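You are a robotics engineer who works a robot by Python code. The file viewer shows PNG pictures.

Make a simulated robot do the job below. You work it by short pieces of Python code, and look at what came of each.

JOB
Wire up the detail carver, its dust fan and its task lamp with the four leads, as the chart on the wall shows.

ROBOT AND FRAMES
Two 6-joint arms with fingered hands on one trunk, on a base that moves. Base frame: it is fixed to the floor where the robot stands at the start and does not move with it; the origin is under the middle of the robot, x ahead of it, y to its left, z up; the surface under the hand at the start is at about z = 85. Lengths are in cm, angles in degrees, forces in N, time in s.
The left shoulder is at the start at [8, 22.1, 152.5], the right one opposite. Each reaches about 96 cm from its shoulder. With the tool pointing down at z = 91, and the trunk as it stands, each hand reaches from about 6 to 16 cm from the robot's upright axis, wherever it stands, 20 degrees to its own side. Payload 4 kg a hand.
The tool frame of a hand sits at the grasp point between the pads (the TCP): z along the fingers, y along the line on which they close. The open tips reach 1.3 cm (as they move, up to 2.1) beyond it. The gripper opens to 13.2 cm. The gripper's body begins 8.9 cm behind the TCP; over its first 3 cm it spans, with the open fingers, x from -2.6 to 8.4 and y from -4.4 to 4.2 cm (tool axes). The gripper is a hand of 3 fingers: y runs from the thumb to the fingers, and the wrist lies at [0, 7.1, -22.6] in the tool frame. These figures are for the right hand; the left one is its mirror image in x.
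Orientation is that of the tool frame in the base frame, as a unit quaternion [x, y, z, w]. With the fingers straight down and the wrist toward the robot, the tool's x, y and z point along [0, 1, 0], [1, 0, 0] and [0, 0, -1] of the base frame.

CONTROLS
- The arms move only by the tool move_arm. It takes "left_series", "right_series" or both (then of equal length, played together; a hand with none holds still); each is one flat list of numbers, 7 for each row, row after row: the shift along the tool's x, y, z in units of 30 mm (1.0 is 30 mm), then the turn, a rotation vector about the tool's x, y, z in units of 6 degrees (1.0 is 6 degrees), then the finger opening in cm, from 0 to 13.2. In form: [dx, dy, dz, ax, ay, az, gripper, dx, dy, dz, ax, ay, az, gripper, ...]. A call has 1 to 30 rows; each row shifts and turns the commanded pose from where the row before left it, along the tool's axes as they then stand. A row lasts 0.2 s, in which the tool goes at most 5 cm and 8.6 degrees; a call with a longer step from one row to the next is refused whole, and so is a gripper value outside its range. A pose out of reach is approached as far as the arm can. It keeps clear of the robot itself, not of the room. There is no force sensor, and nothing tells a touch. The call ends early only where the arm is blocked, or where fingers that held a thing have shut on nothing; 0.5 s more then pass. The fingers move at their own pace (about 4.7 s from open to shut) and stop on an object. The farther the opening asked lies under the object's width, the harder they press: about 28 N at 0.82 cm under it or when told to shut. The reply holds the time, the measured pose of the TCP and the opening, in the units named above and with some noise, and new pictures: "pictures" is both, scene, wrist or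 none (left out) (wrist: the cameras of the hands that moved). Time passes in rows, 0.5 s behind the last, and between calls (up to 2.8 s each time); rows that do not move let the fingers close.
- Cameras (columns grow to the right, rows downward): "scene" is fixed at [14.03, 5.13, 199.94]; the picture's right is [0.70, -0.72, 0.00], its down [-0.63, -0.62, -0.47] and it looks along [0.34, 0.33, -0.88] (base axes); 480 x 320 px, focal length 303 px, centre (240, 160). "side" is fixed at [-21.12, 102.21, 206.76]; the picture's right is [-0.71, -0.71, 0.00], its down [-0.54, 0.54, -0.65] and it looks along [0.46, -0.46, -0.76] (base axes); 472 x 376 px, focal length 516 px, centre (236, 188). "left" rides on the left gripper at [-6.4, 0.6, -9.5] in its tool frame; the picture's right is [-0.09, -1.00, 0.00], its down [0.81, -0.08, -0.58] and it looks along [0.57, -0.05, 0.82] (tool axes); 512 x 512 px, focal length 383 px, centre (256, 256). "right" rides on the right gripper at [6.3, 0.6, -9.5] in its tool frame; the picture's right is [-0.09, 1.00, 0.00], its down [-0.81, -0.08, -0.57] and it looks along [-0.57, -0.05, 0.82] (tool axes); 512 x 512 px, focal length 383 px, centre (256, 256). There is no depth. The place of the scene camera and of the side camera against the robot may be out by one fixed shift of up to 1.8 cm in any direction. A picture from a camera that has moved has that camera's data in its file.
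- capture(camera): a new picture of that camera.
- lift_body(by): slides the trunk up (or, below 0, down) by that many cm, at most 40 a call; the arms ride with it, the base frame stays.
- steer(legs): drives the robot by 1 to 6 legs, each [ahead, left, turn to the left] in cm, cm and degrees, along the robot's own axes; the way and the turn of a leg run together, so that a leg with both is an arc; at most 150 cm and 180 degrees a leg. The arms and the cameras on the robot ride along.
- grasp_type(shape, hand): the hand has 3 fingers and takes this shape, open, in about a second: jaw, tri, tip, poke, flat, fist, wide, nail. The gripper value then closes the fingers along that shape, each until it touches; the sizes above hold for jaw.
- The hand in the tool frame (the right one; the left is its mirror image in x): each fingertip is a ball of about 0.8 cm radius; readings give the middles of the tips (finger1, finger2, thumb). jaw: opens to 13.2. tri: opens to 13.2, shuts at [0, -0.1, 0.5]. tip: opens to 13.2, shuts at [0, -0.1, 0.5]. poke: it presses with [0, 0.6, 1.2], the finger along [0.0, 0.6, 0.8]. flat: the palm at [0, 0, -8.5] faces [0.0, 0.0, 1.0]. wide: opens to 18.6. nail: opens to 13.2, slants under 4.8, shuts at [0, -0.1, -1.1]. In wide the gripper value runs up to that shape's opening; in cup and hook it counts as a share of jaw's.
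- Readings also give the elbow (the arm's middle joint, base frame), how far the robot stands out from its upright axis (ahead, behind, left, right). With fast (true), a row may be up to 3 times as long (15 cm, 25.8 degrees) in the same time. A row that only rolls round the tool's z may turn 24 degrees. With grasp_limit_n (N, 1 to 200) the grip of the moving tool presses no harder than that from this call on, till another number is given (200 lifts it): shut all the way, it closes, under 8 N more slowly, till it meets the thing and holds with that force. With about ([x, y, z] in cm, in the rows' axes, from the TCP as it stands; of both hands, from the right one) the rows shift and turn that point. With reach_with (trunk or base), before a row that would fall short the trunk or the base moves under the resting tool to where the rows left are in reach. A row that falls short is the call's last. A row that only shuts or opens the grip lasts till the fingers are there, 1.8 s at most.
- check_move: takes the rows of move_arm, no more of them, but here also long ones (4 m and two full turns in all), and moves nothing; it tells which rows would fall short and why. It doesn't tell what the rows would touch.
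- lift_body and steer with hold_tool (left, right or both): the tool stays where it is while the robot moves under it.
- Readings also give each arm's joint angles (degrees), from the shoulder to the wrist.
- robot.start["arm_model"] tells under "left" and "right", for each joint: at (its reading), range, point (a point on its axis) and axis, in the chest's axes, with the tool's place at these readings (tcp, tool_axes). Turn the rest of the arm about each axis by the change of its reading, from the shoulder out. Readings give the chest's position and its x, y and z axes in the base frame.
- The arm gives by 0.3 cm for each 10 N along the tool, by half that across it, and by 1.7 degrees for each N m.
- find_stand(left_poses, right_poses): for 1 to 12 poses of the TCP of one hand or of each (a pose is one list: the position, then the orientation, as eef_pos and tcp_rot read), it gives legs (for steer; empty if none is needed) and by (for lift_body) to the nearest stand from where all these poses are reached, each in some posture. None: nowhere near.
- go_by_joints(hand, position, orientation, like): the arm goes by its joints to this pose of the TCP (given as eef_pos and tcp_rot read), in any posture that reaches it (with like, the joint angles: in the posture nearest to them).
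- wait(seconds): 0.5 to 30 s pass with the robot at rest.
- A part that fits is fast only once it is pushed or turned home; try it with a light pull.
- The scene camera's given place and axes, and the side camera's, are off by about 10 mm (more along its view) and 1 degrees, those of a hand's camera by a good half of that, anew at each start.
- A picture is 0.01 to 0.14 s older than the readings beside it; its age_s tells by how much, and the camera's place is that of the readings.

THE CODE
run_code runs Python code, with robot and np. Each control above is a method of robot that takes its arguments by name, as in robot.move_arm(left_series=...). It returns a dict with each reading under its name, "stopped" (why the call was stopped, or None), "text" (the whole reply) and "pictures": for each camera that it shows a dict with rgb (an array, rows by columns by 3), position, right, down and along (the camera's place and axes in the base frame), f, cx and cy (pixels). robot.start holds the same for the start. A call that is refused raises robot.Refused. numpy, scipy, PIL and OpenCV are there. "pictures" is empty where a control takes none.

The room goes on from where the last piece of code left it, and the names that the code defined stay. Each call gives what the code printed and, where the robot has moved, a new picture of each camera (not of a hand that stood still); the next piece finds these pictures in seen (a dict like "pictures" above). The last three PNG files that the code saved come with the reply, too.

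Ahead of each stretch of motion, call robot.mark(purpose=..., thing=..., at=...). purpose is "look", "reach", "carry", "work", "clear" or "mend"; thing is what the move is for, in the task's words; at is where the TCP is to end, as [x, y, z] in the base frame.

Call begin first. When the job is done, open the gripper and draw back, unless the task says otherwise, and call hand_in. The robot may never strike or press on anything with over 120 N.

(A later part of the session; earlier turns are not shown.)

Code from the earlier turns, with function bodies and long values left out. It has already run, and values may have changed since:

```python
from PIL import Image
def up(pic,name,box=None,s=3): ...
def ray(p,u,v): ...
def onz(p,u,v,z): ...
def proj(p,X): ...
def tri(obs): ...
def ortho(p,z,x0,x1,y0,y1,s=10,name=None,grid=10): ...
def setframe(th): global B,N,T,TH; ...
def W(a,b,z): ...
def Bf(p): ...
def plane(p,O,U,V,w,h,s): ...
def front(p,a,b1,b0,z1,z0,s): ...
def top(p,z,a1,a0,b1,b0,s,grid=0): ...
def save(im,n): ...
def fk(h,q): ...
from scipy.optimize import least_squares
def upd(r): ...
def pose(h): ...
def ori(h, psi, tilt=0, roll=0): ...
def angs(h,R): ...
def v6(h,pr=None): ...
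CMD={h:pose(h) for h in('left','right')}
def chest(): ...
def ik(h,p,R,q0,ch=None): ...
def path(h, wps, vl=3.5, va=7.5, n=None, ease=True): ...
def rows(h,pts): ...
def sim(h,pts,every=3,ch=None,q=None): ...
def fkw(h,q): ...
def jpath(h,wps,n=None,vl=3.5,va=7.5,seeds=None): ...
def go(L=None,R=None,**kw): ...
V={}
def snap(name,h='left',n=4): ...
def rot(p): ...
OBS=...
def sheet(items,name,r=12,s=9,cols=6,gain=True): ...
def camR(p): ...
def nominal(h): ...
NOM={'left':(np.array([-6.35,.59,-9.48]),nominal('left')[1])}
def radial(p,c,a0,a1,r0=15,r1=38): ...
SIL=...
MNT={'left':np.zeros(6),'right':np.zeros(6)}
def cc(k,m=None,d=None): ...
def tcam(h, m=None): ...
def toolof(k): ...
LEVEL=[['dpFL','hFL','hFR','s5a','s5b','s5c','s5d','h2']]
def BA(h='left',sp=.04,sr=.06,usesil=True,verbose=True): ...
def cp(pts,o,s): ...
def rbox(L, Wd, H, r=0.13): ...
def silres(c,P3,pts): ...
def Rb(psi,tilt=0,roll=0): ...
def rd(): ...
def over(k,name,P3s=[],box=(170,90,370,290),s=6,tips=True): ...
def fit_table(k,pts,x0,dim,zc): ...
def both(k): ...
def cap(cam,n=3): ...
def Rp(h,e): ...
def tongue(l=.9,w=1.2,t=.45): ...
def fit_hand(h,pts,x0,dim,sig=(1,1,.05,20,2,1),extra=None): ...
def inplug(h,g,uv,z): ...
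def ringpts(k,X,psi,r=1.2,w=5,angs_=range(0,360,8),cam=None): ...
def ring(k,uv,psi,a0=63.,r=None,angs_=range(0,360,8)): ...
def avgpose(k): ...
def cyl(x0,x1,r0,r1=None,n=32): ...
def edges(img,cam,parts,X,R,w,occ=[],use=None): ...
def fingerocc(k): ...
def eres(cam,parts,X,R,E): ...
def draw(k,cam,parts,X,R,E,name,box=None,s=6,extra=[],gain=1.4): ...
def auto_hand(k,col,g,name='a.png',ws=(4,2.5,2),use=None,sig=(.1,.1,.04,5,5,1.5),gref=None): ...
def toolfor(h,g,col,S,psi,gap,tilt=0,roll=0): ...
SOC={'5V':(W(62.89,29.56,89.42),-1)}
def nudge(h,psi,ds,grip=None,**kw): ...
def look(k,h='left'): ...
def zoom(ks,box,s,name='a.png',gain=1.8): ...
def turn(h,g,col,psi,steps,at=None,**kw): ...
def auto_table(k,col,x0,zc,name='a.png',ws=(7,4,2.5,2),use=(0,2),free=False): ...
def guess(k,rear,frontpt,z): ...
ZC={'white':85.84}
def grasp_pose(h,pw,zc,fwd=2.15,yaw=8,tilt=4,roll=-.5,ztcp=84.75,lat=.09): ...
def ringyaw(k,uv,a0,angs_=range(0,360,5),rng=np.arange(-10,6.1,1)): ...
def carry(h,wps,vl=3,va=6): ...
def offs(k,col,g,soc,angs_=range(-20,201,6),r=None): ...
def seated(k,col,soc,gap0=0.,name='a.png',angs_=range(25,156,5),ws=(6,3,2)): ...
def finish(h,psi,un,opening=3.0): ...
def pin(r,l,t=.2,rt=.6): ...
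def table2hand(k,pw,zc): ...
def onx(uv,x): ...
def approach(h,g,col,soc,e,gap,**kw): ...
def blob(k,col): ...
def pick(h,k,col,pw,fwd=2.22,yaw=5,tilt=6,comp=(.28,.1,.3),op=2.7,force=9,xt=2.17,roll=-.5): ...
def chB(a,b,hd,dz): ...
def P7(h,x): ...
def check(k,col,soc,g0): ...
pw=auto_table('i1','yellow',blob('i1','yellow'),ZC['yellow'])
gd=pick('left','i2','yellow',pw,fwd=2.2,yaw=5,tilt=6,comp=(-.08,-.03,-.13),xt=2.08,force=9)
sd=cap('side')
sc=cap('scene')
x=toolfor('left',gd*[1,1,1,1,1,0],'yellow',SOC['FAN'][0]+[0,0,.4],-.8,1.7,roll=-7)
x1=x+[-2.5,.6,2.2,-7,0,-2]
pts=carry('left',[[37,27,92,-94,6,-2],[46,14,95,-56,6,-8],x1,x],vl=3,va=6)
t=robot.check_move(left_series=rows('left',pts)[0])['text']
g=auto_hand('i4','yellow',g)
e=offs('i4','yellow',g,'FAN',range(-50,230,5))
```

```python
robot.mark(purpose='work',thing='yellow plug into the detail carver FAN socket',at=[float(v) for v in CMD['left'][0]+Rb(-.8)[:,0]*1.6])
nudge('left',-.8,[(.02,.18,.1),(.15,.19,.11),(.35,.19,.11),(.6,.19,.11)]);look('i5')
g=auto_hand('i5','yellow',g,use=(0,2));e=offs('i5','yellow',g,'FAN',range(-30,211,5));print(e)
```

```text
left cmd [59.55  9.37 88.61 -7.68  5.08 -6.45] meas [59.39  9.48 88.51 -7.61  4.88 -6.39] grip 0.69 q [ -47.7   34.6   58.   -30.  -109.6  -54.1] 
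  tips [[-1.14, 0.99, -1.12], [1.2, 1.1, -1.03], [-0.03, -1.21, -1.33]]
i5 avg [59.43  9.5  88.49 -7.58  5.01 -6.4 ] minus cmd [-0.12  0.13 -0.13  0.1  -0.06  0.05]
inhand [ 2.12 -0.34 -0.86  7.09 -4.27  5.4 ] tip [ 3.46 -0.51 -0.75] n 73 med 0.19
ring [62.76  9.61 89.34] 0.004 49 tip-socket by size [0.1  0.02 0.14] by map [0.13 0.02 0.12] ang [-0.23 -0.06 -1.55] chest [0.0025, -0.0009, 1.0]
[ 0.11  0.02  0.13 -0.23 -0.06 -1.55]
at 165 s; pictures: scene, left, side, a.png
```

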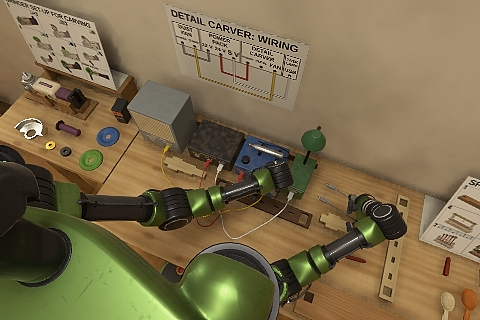

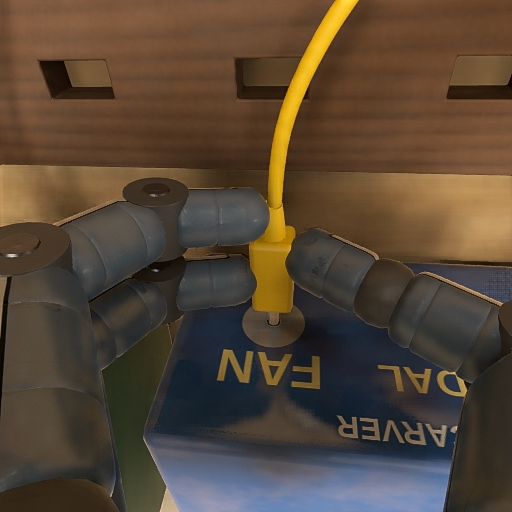

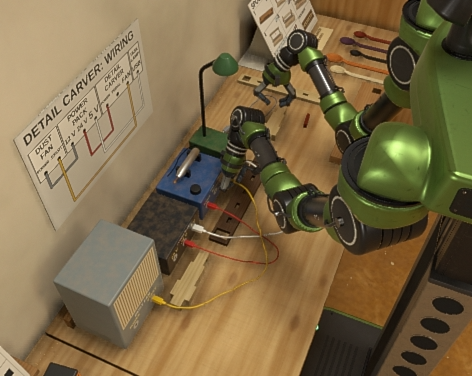

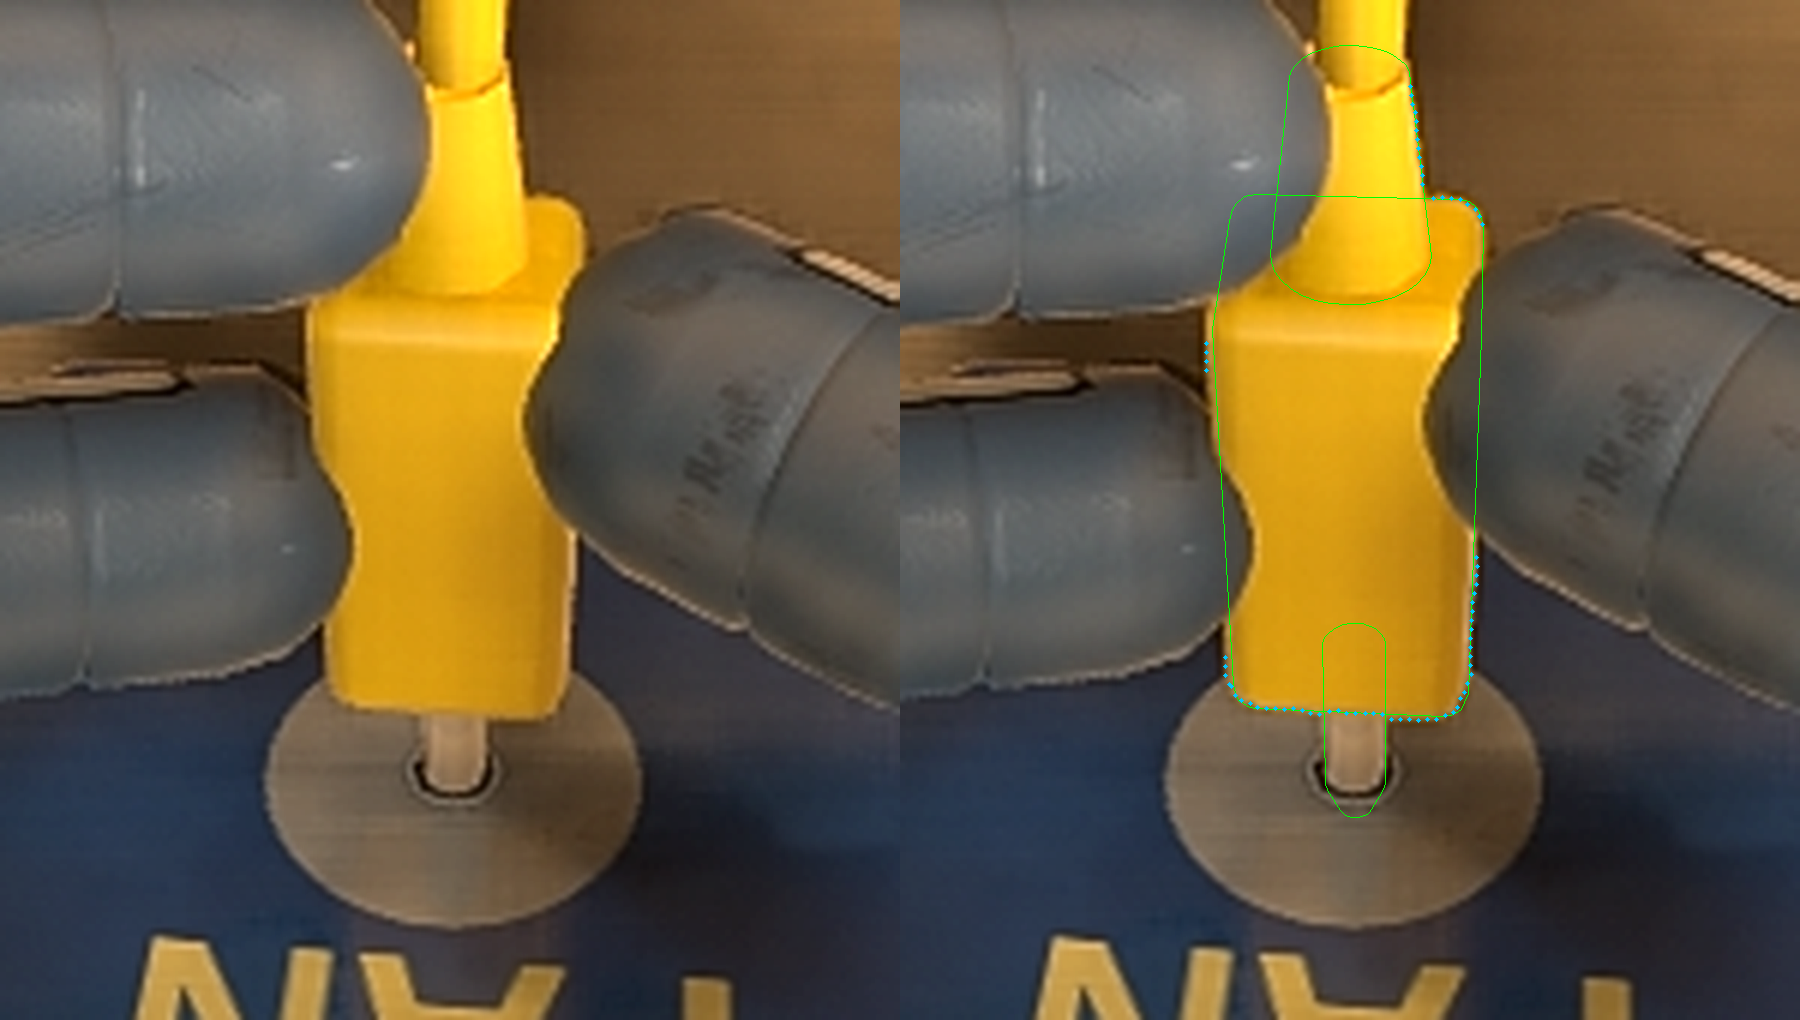

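```python
nudge('left',-.8,[(.3,0,0),(.7,0,0),(1.1,0,0),(1.45,0,0),(1.7,0,0)]);look('i6')
g=auto_hand('i6','yellow',g,use=(0,2));e=offs('i6','yellow',g,'FAN',range(0,181,5));print(e,e[0]+e[2])
```

```text
left cmd [61.25  9.35 88.61 -7.68  5.08 -6.45] meas [60.52  9.46 88.38 -7.72  4.9  -6.27] grip 0.7 q [ -46.7   37.1   53.4  -29.9 -107.5  -54.2] 
  tips [[-1.14, 0.99, -1.12], [1.2, 1.1, -1.03], [-0.03, -1.21, -1.33]]
i6 avg [60.63  9.46 88.36 -7.72  4.91 -6.32] minus cmd [-0.62  0.11 -0.26 -0.04 -0.16  0.13]
inhand [ 1.99 -0.35 -0.78  7.26 -7.3   5.97] tip [ 3.32 -0.52 -0.6 ] n 64 med 0.2
ring [62.63  9.61 89.24] 0.003 25 tip-socket by size [ 1.3   0.01 -0.05] by map [ 1.31  0.01 -0.06] ang [-0.55 -3.17 -0.92] chest [0.0004, -0.0015, 1.0]
[ 1.31  0.01 -0.06 -0.55 -3.17 -0.92] 1.2488780279512222
at 166 s; pictures: scene, left, side, a.png
```

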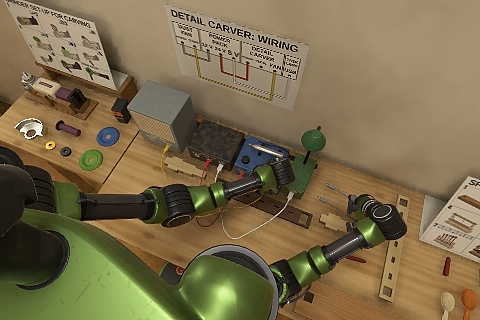

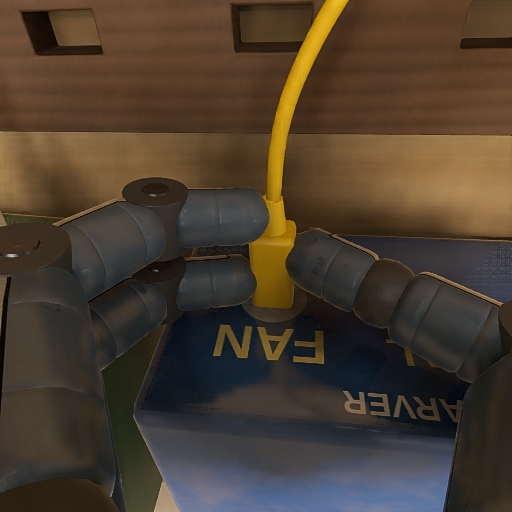

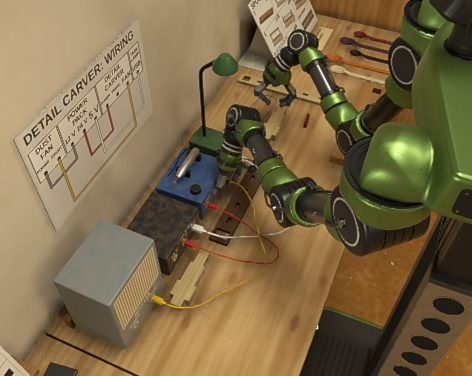

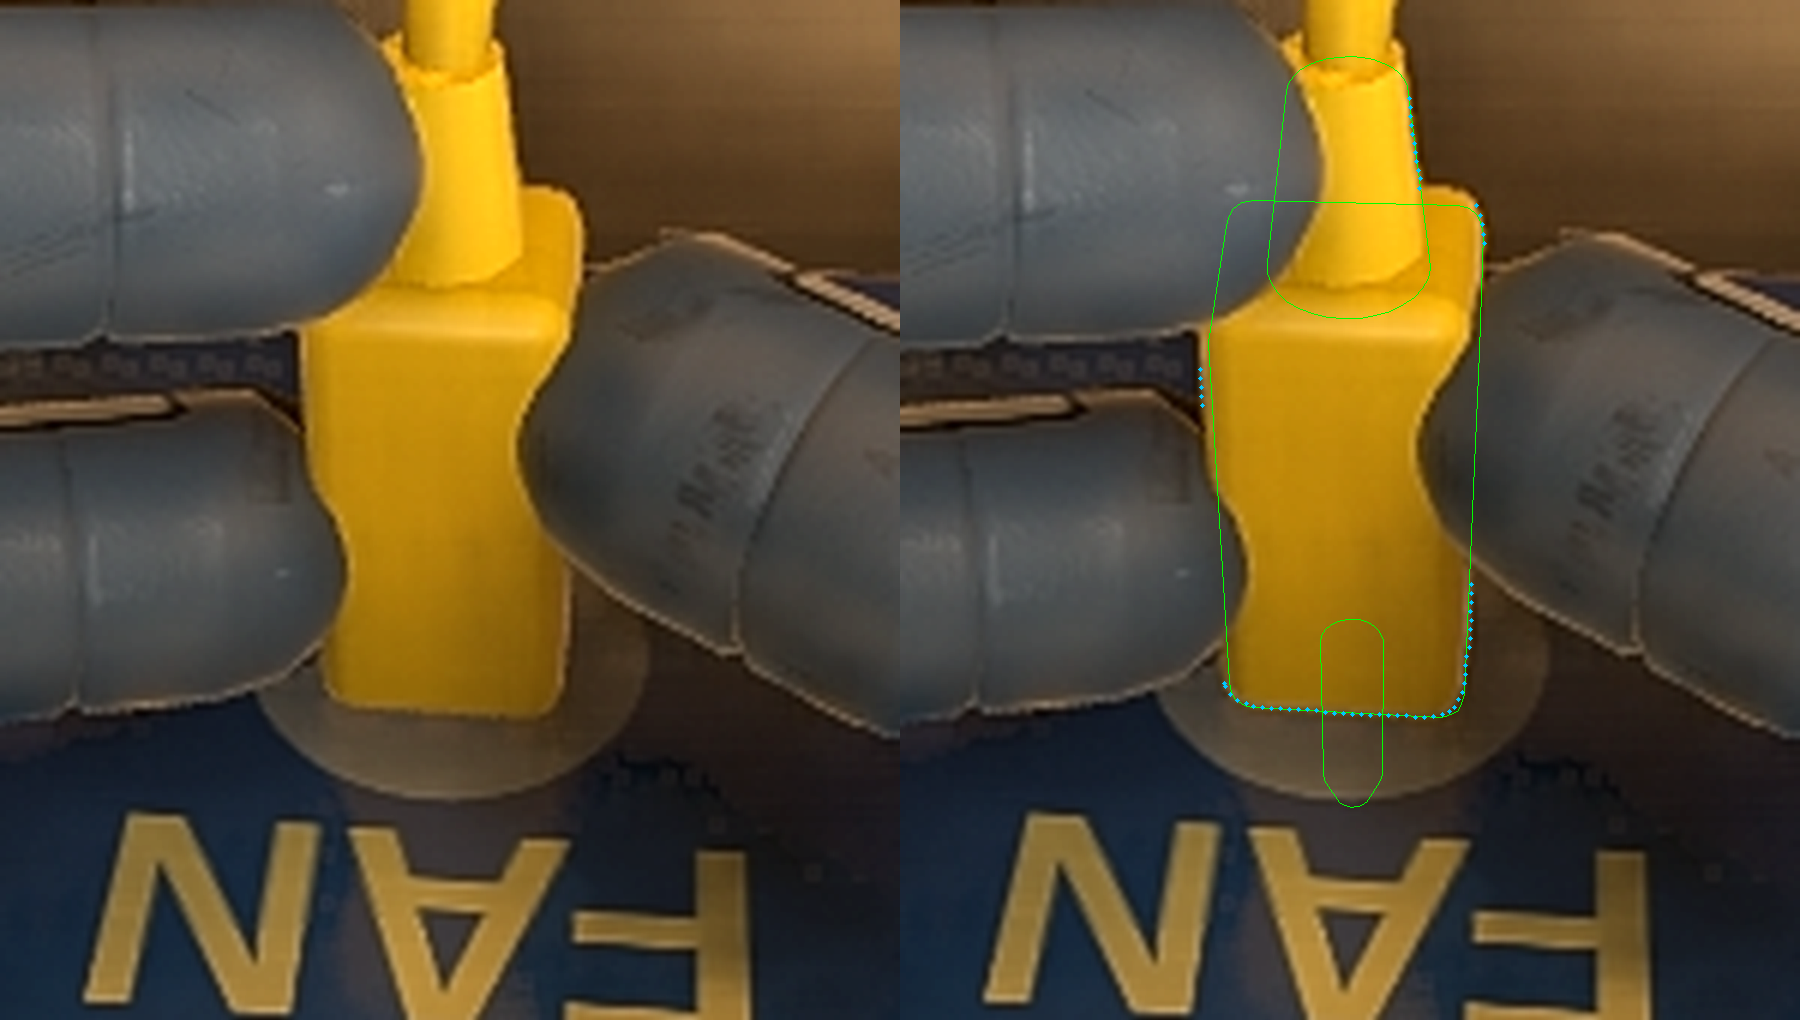

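```python
g=auto_hand('i6','yellow',g+[0,0,-.1,0,3,0],ws=(6,3,2),use=(0,2),sig=(.3,.3,.1,6,6,3));e=offs('i6','yellow',g,'FAN',range(0,151,5));print(e,e[0]+e[2])
ex=0
if e[0]+e[2]<1.335:
    ex=.2;nudge('left',-.8,[(.1,0,.02),(.2,0,.04)]);look('i7');g=auto_hand('i7','yellow',g,use=(0,2));e=offs('i7','yellow',g,'FAN',range(0,151,5));print(e,e[0]+e[2])
finish('left',-.8,(-.62-ex,0,-.02));look('i8');check('i8','yellow','FAN',g)
```

```text
inhand [ 1.89 -0.33 -0.92  7.45 -3.99  7.93] tip [ 3.23 -0.51 -0.82] n 70 med 0.14
ring [62.68  9.61 89.19] 0.003 23 tip-socket by size [1.14 0.03 0.2 ] by map [1.2  0.03 0.14] ang [0.03 0.09 1.05] chest [0.0004, -0.0015, 1.0]
[1.16 0.03 0.18 0.03 0.09 1.05] 1.3429881689995407
left cmd [60.63  9.36 88.59 -7.68  5.08 -6.45] meas [60.48  9.48 88.39 -7.6   5.01 -6.29] grip 0.7 q [ -46.8   36.5   54.6  -30.  -108.   -54.2] 
  tips [[-1.14, 0.99, -1.12], [1.2, 1.1, -1.03], [-0.03, -1.21, -1.33]]
left cmd [60.36  9.36 88.59 -7.68  5.08 -6.45] meas [60.53  9.5  88.47 -7.59  5.11 -6.41] grip 0.69 q [ -47.    36.1   55.4  -30.  -108.4  -54.1] 
  tips [[-1.23, 1.09, -1.12], [1.21, 1.15, -1.08], [0.0, -1.3, -1.24]]
pull chest [0.003, -0.0007, 1.0]
left cmd [60.56  9.36 88.59 -7.68  5.08 -6.45] meas [60.58  9.47 88.44 -7.59  4.98 -6.51] grip 3.03 q [ -46.9   36.3   54.9  -29.9 -108.1  -54.1] 
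  tips [[-1.22, 2.32, -1.12], [1.25, 2.31, -1.1], [-0.04, -2.34, -1.18]]
free chest [0.0029, -0.0008, 1.0]
i8 avg [60.53  9.44 88.38 -7.65  5.06 -6.44] minus cmd [-0.03  0.08 -0.21  0.03 -0.02  0.01]
inhand [ 1.92 -0.35 -1.02  7.12 -4.83  7.98] tip [ 3.25 -0.51 -0.91] n 173 med 0.11
ring [62.64  9.61 89.33] 0.004 37 tip-socket by size [1.11 0.02 0.18] by map [1.08 0.03 0.21] ang [-0.35 -0.57  0.99] chest [0.0029, -0.0008, 1.0]
i8 [ 1.1   0.02  0.19 -0.35 -0.57  0.99] depth 1.2878722921380377 of 1.35
at 169 s; pictures: scene, left, side, a.png
```

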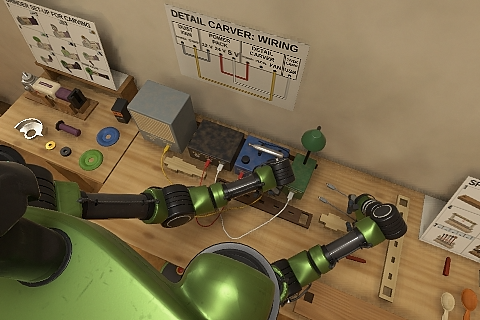

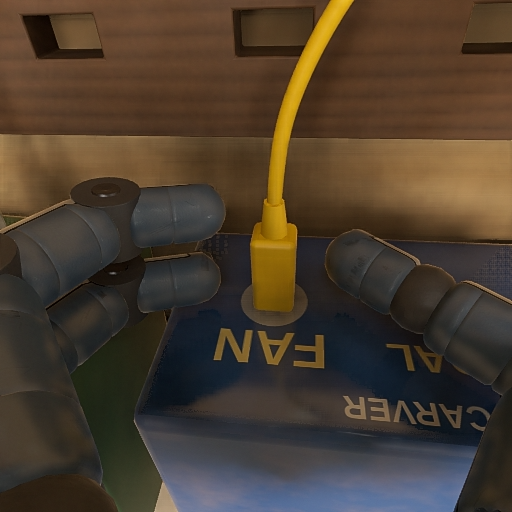

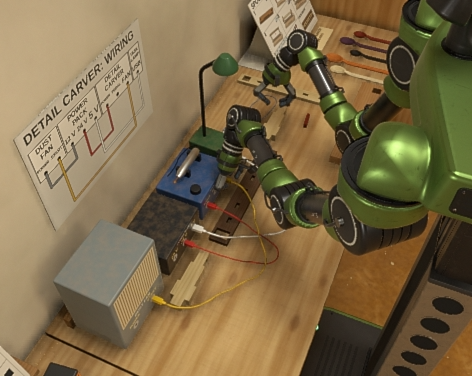

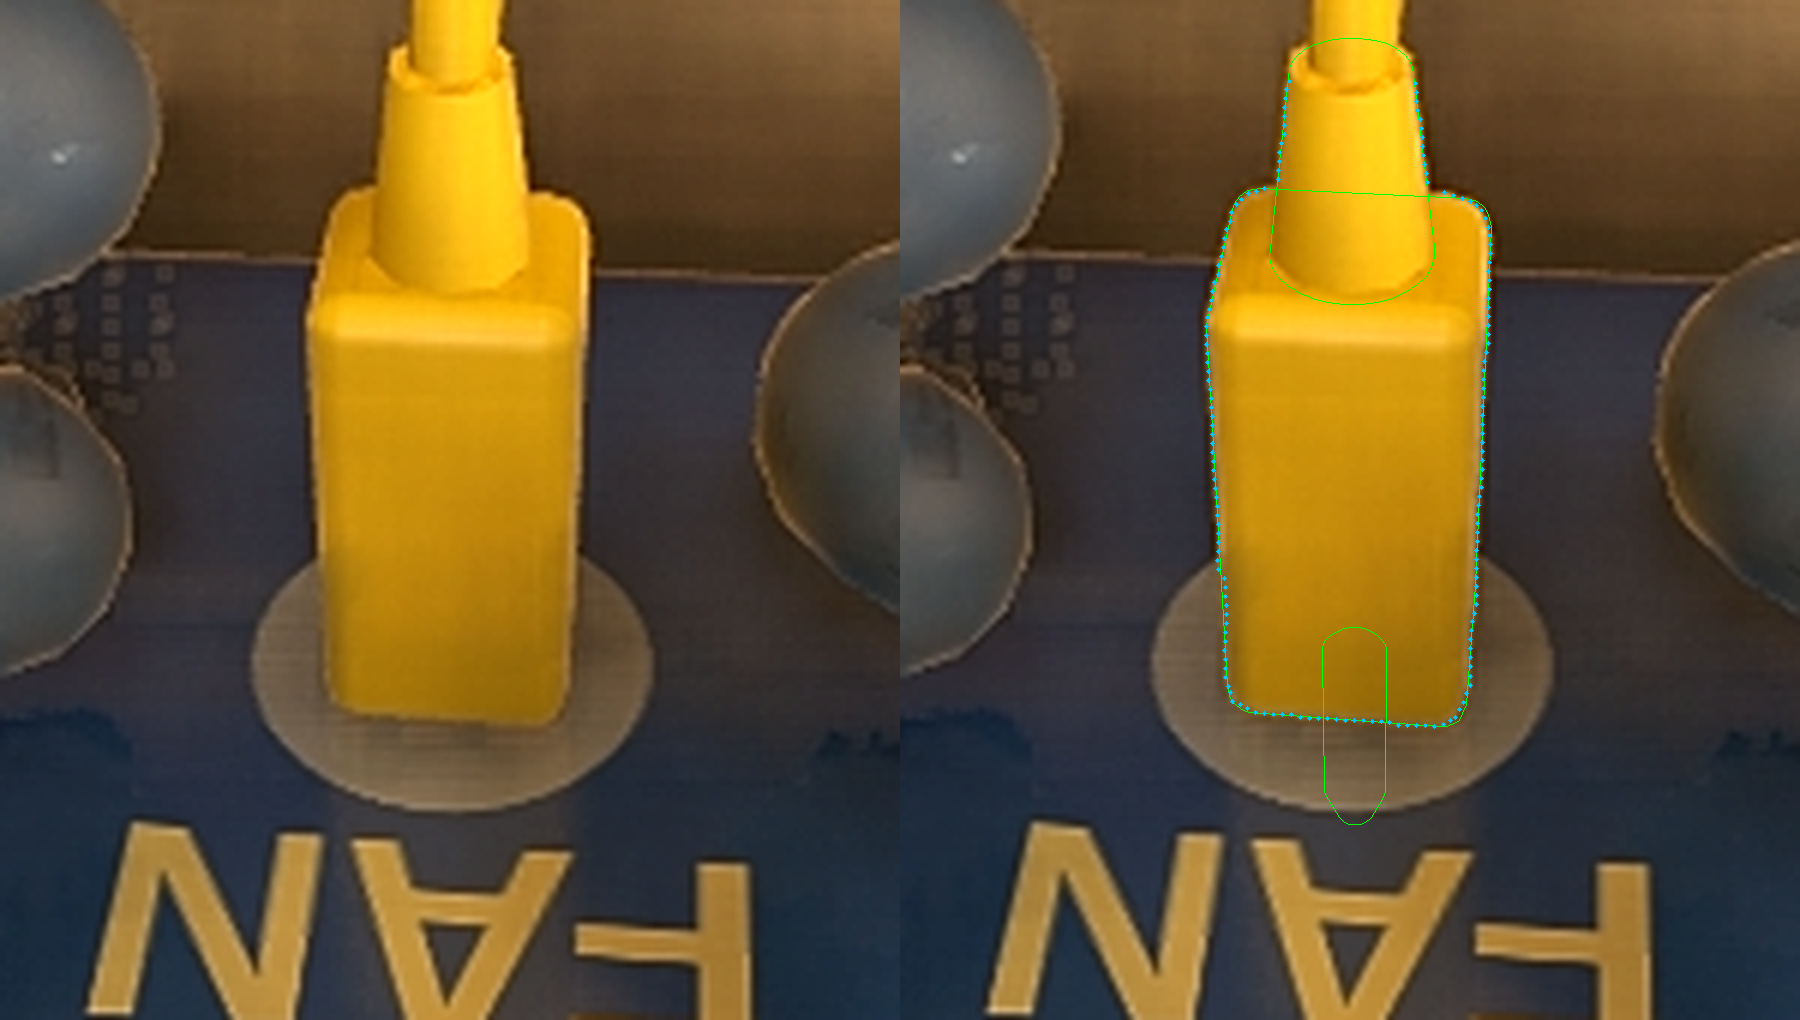

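```python
NOM['right']=nominal('right');print(NOM['right'])
print({k:list(v) for k,v in OBS.items()},LEVEL,[(k,i,len(e)) for k,i,e in SIL])
for k in V:
    if k[0] in 'dr': print(k,v6(V[k]['h'],V[k]['pose']))
save(np.vstack([np.hstack([V[k]['rgb'] for k in ks]) for ks in(('r1','r2','r4'),('d5','d6','d12'))]),'a.png')
```

```text
(array([ 6.33,  0.56, -9.53]), array([[-0.09, -0.81, -0.57],
       [ 1.  , -0.08, -0.05],
       [ 0.  , -0.58,  0.82]]))
{'5V': ['a1', 'a2', 'c2'], 'dpFL': ['a1', 'a2'], 'hFL': ['a1', 'a2'], 'hFR': ['a1', 'a2'], 'lh1': ['a1', 'a2', 'c2'], 'lh2': ['a1', 'a2', 'c2'], 'lh3': ['a1', 'a2', 'c2'], 's5a': ['a3', 'a4'], 's5b': ['a3', 'a4'], 's5c': ['a3', 'a4'], 's5d': ['a3', 'a4'], 'h2': ['a3', 'a4'], 'dpNRb': ['a4', 'a5'], 'dpNRt': ['a4', 'a5'], 'tg1': ['a4', 'a5'], 'tg2': ['a4', 'a5'], 'h3': ['a4', 'a5'], '24V': ['c2', 'a2'], 'hNL': ['a2', 'c2'], 'hNR': ['a2', 'c2'], 's1a': ['a2', 'c2'], 's1b': ['a2', 'c2']} [['dpFL', 'hFL', 'hFR', 's5a', 's5b', 's5c', 's5d', 'h2', 'dpNRt', 'h3', 'hNL', 'hNR', 's1a', 's1b']] [('a4', 0, 17), ('a4', 1, 16), ('a4', 2, 11), ('a2', 2, 12), ('a3', 0, 14), ('a1', 2, 15), ('a0', 0, 13), ('a0', 1, 11), ('a0', 2, 13)]
r1 [ 49.82 -37.15  97.88 175.1   -0.22   3.97]
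d1 [ 42.59 -10.93  87.8  -92.07  -0.13   0.19]
d2 [ 42.66 -11.75  84.82 -93.46   3.82  -0.2 ]
d3 [ 42.55 -11.67  84.71 -93.47   3.85  -0.04]
d4 [ 57.26   0.29  88.79 -14.96   3.95   0.8 ]
d5 [ 58.7   -0.1   88.19 -12.84   4.79  -0.49]
d6 [ 59.2    0.02  88.19 -12.96   4.57  -0.35]
d7 [ 59.45  -0.24  88.08 -11.74   4.67  -1.9 ]
d8 [ 59.48  -0.23  88.14 -11.74   4.54  -2.01]
d9 [ 59.8   -0.11  88.28 -11.74   4.67  -1.9 ]
d10 [ 60.23  -0.4   88.32 -11.74   4.54  -2.01]
d11 [ 59.99  -0.45  88.33 -11.95   5.11  -2.16]
d12 [ 60.15  -0.29  88.38 -11.85   5.    -2.04]
r2 [ 49.93 -37.15  97.99 175.1   -0.24   3.86]
r3 [ 57.81 -21.28  95.14 112.12   5.93  -0.46]
r4 [ 57.57 -21.67  95.21 111.97   6.19  -0.47]
at 169 s; pictures: a.png
```

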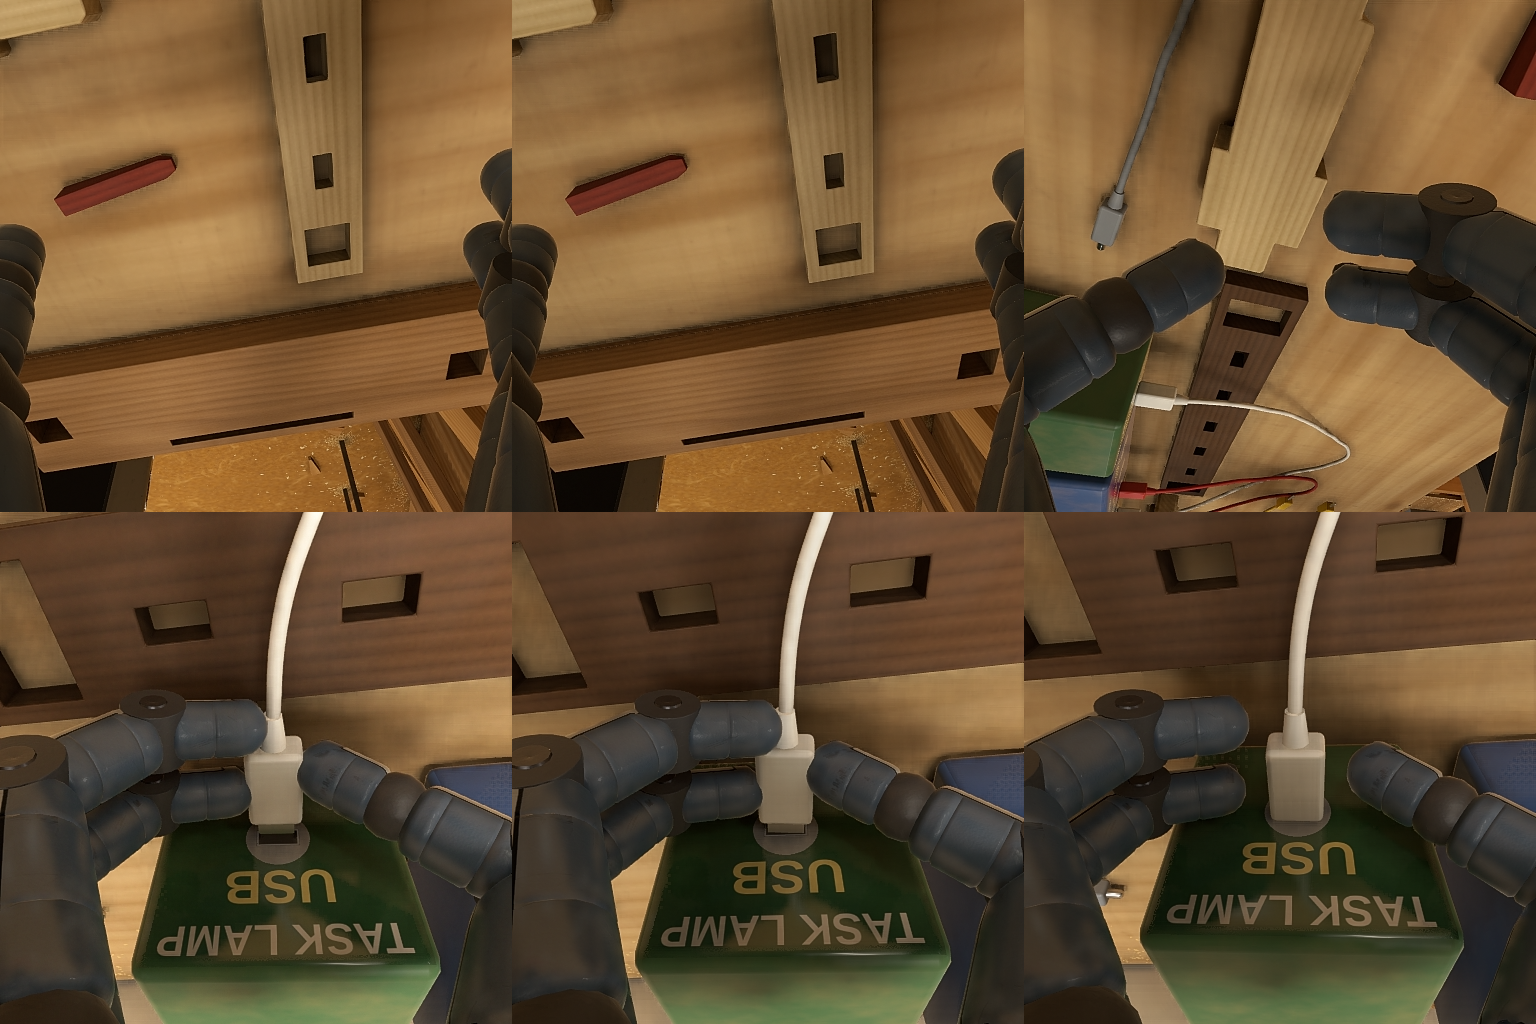

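```python
def enh(im,box,s,gm=2.4):
    o=np.array(Image.fromarray(np.ascontiguousarray(im)).crop(box).resize((int((box[2]-box[0])*s),int((box[3]-box[1])*s)),Image.BICUBIC))/255.
    return (np.clip(o*gm,0,1)**.8*255).astype(np.uint8)
bx=(0,160,512,430)
save(np.vstack([enh(V['h2']['rgb'][:,::-1],bx,3),enh(V['r3']['rgb'],bx,3)]),'a.png')
bx=(0,110,512,330)
save(np.vstack([enh(V['a0']['rgb'][:,::-1],bx,3),enh(V['r2']['rgb'],bx,3)]),'b.png')
save(enh(V['r3']['rgb'],(80,250,330,512),5,1.6),'c.png')
print(V['a0']['tips'],V['r2']['tips'],V['h2']['tips'],V['r3']['tips'])
```

```text
[[-1.23  7.34  0.49]
 [ 1.2   7.39  0.48]
 [ 0.   -7.54  0.39]] [[ 1.2   7.38  0.47]
 [-1.19  7.4   0.52]
 [-0.02 -7.52  0.38]] [[-1.16  2.29 -0.96]
 [ 1.23  2.17 -1.16]
 [ 0.04 -2.3  -1.17]] [[ 1.12  2.12 -1.11]
 [-1.2   2.12 -1.11]
 [ 0.02 -2.36 -1.17]]
at 169 s; pictures: a.png, b.png, c.png
```

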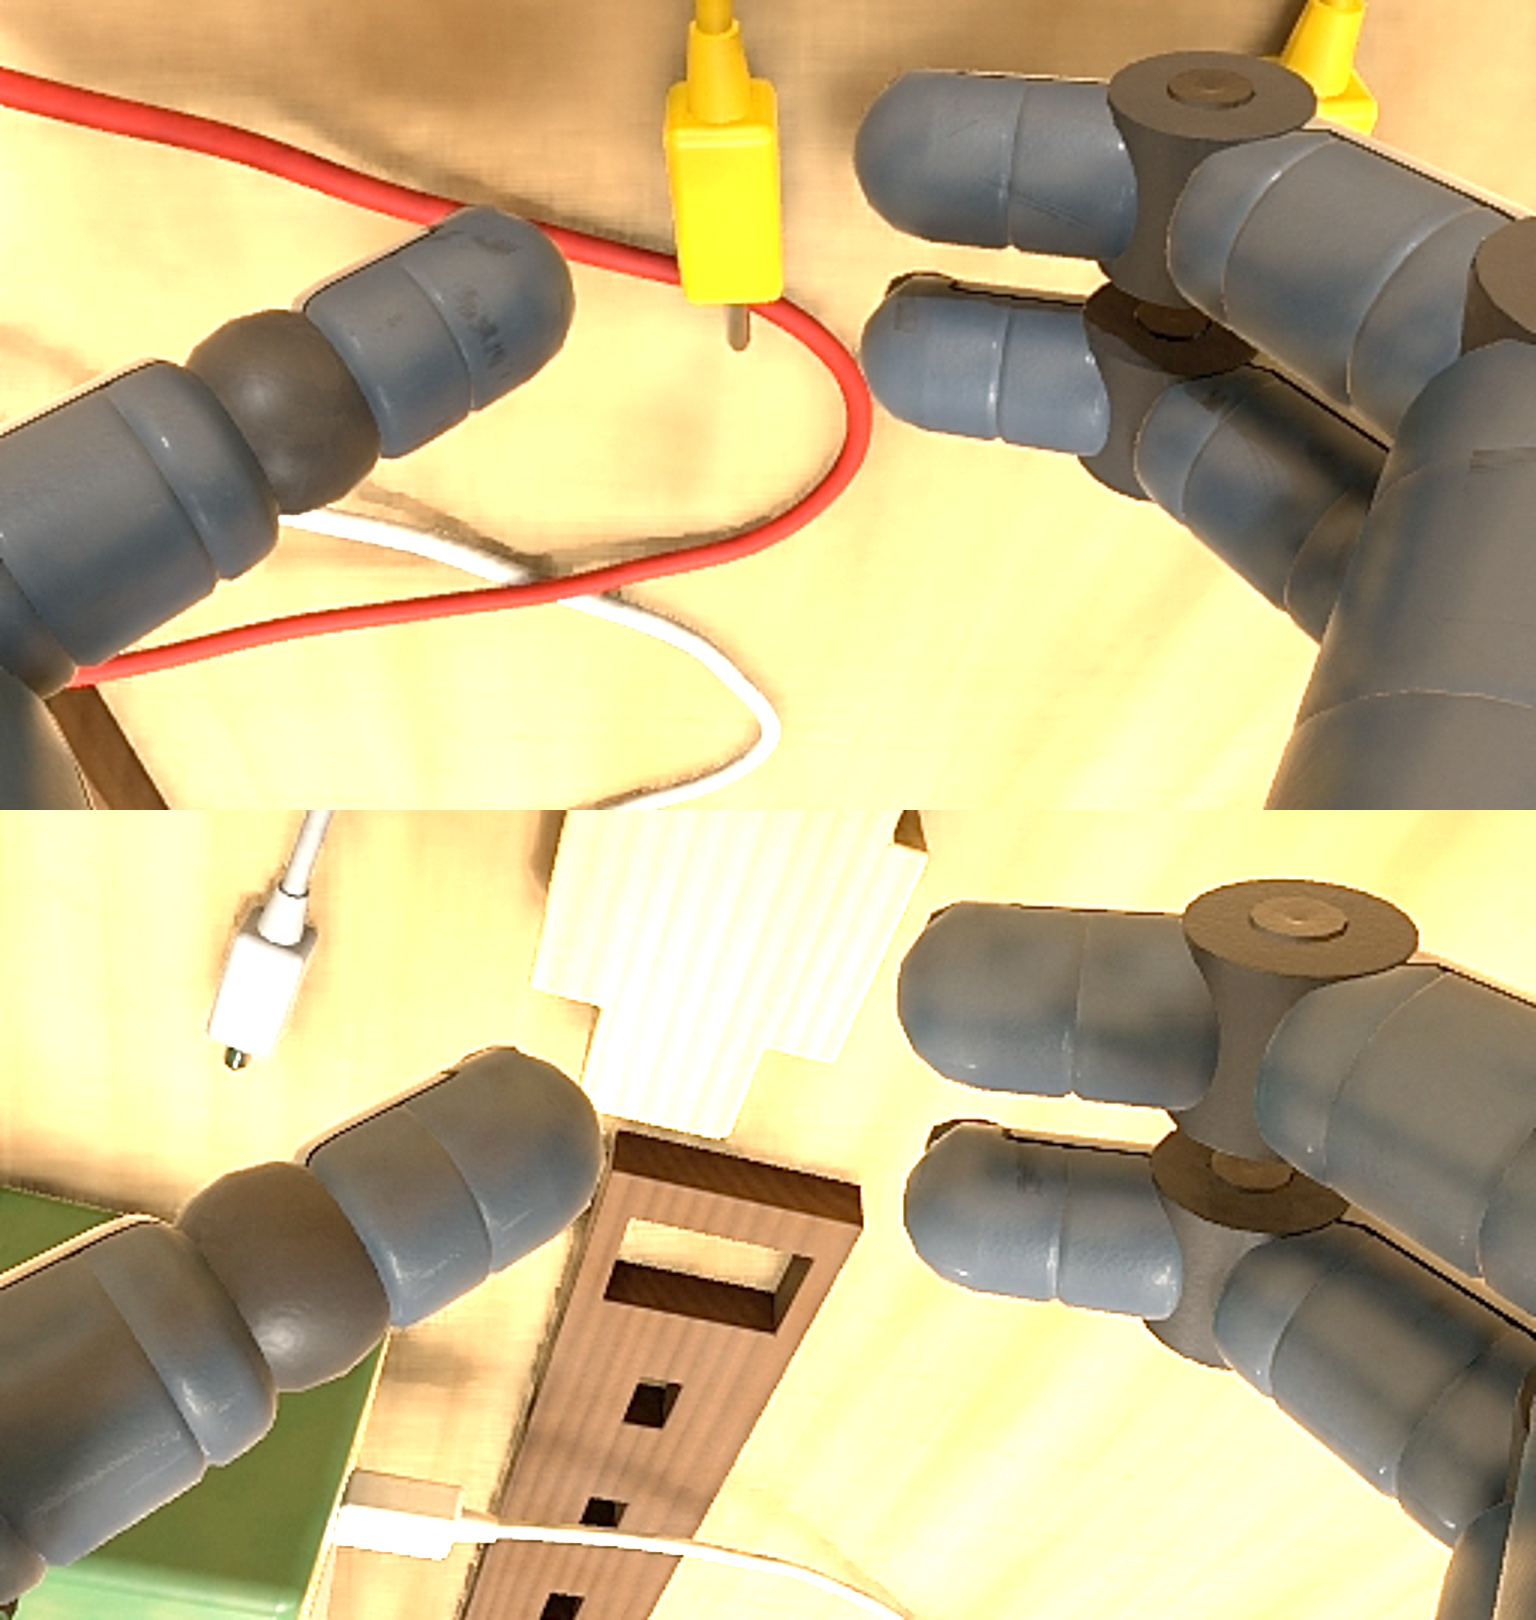

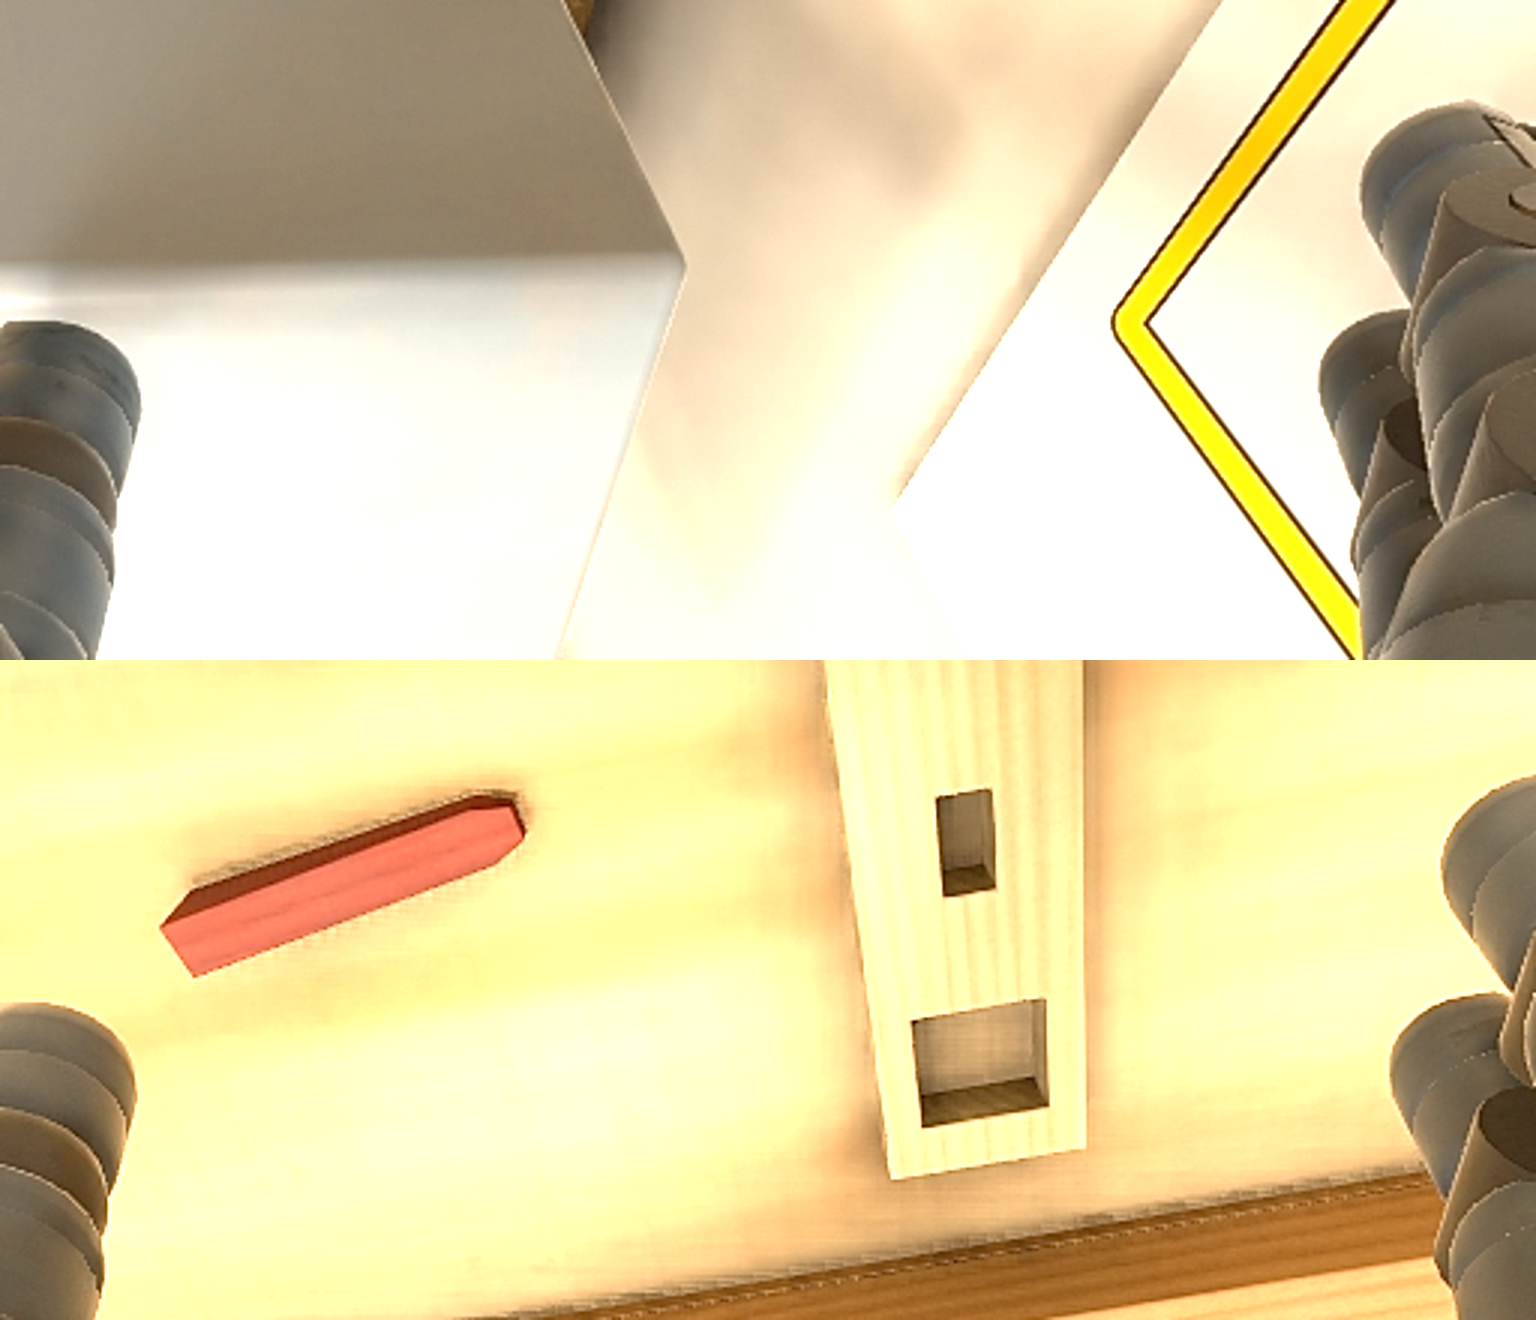

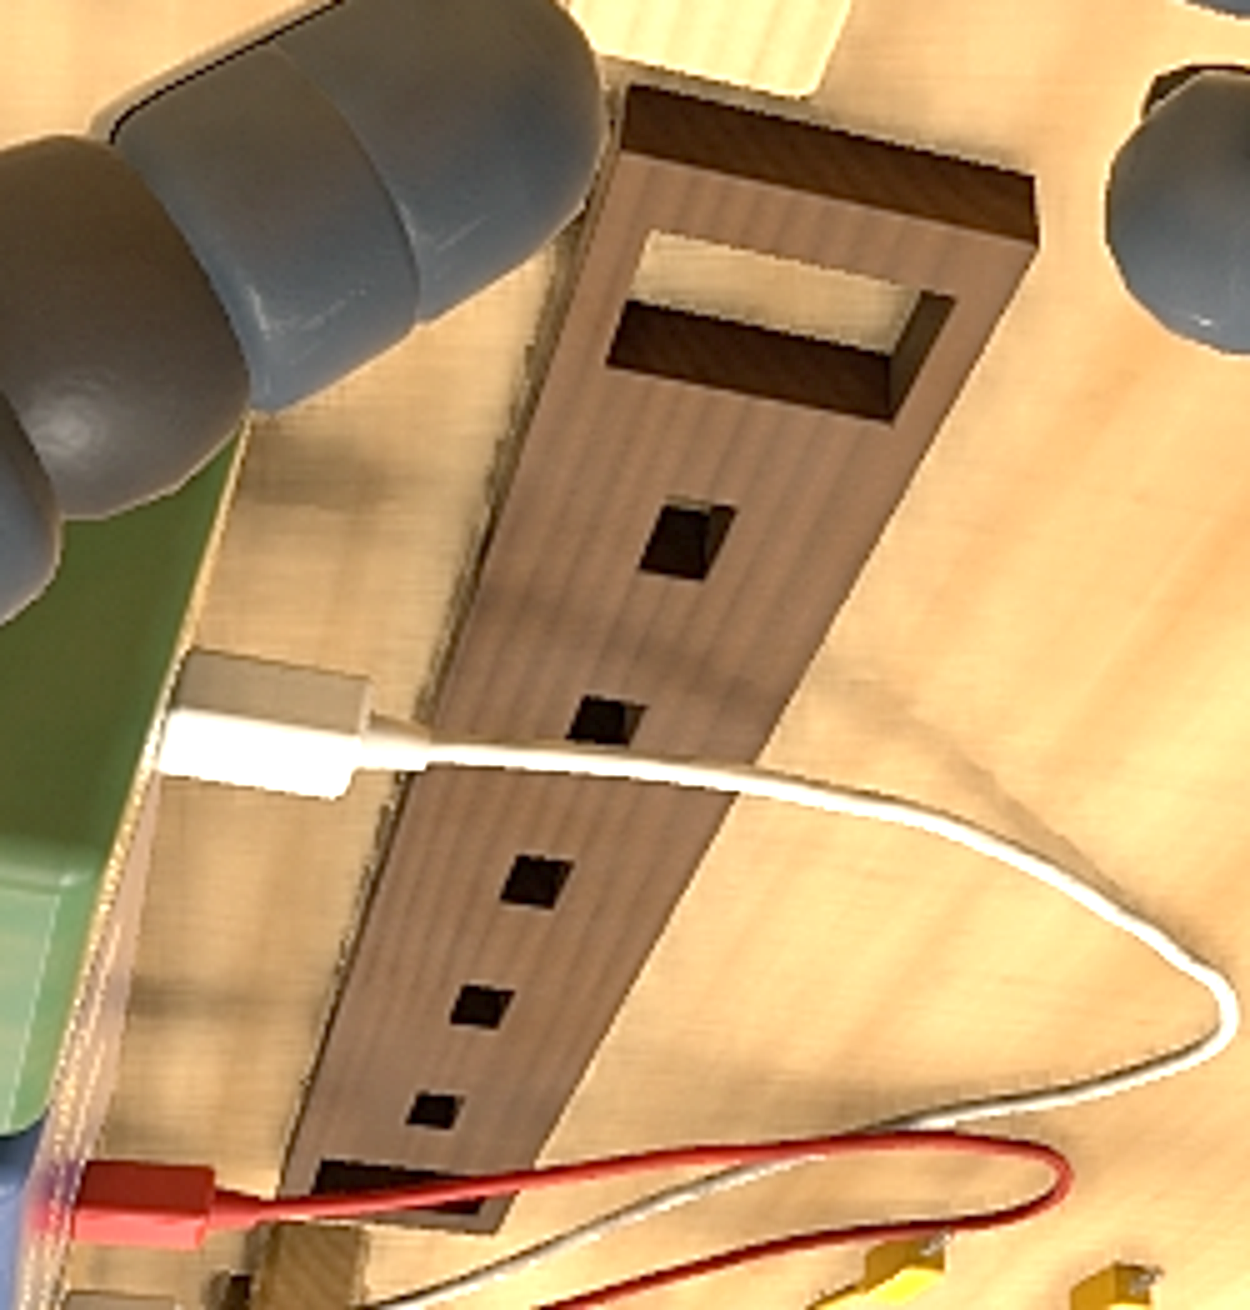

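```python
FP=[((854,157),(897,187),1.2,3),((1010,248),(1071,284),.55,1),((1210,87),(1298,107),2.15,1),((1107,95),(1183,112),2.05,2),((1316,102),(1418,127),2.05,2),((861,350),(903,405),-1.2,4),((997,439),(1058,489),-1.85,1),((1186,524),(1272,586),-1.8,1),((1286,609),(1398,688),-1.8,1),((575,292),(603,325),0,3),((472,411),(492,462),-.65,1),((381,456),(390,514),-.6,1),((292,311),(295,353),.6,1),((186,364),(172,414),.6,1),((279,514),(277,581),-.6,1),((218,579),(205,655),-.7,1),((76,665),(46,752),-.7,1)]
FP=[(cp(a,(0,160),3),cp(b,(0,160),3),c,d) for a,b,c,d in FP]+[(cp(a,(0,110),3),cp(b,(0,110),3),c,d) for a,b,c,d in[((141,408),(136,435),0,3),((1360,188),(1441,202),1.2,3),((1319,378),(1390,408),-1.2,3)]]
tl=tcam('left');PT=[]
for a,b,c,d in FP:
    o,dv=ray(tl,512-a[0],a[1]);X=o+dv*(-c-o[0])/dv[0];PT.append((X*[-1,1,1],b,np.array([1,d])))
WP=[('d5',(135,96),(737,507)),('d5',(207,87),(706,581)),('d5',(213,126),(639,571)),('d5',(145,133),(667,496)),('d5',(342,69),(646,704)),('d5',(342,110),(586,695)),('d5',(82,186),(606,364)),('d5',(21,48),(891,424)),('g3',(113,121.5),(483,1006)),('i4',(280,93.5),(538,881))]
avgpose('r3');avgpose('r4')
WX=[(onz(cc(k),*a,86.45),cp(b,(80,250),5)) for k,a,b in WP]
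def f(x):
    m=x[:6];tc=tcam('right',m);c=cc('r3',m,x[6:])
    return np.concatenate([(proj(tc,X)-b)/w for X,b,w in PT]+[(proj(c,X)-b)/1. for X,b in WX]+[m/[.5,.5,.5,.7,.7,.7],x[6:]/[.15,.15,.15,.15,.15,.15]])
s=least_squares(f,np.zeros(12));print(s.x,np.sqrt(np.diag(np.linalg.inv(s.jac.T@s.jac))));print(s.fun.round(1))
MNT['right']=s.x[:6]
for k in('DIM','TL','ZC','PARTS'):globals()[k]['grey']=globals()[k]['red']
pw=auto_table('r4','grey',guess('r4',(89,212),(79,243),86.4),ZC['grey']);print(pw)
```

```text
[ 0.19  0.25  0.12  0.85 -0.46 -0.13  0.13  0.23 -0.03 -0.16  0.11 -0.08] [0.03 0.04 0.01 0.21 0.17 0.09 0.08 0.08 0.14 0.14 0.13 0.14]
[ 1.6 -0.1  1.  -0.   1.2 -0.1  0.8  0.7  1.  -0.8  0.7 -1.  -1.1  0.4 -0.9 -0.1 -3.  -1.5 -1.7  0.9 -1.8  0.4 -0.7 -0.1 -1.   1.   1.2  0.4 -0.4 -0.5  1.  -0.6  0.9
  0.3 -1.   1.4  0.5  0.3  0.9  0.1  0.1  0.4 -0.5  0.6 -0.7 -0.3  0.3 -0.5  1.1 -0.1  0.2 -0.3  0.2 -0.1 -0.8  0.4  0.5  0.4  0.1  0.6  0.4  0.5  0.2  1.2 -0.7 -0.2
  0.8  1.5 -0.2 -1.1  0.7 -0.5]
table plug [ 65.88 -11.82  76.22   0.    -0.  ] n 85 med 0.38
[ 65.88 -11.82  76.22   0.    -0.  ]
at 169 s; pictures: a.png
```

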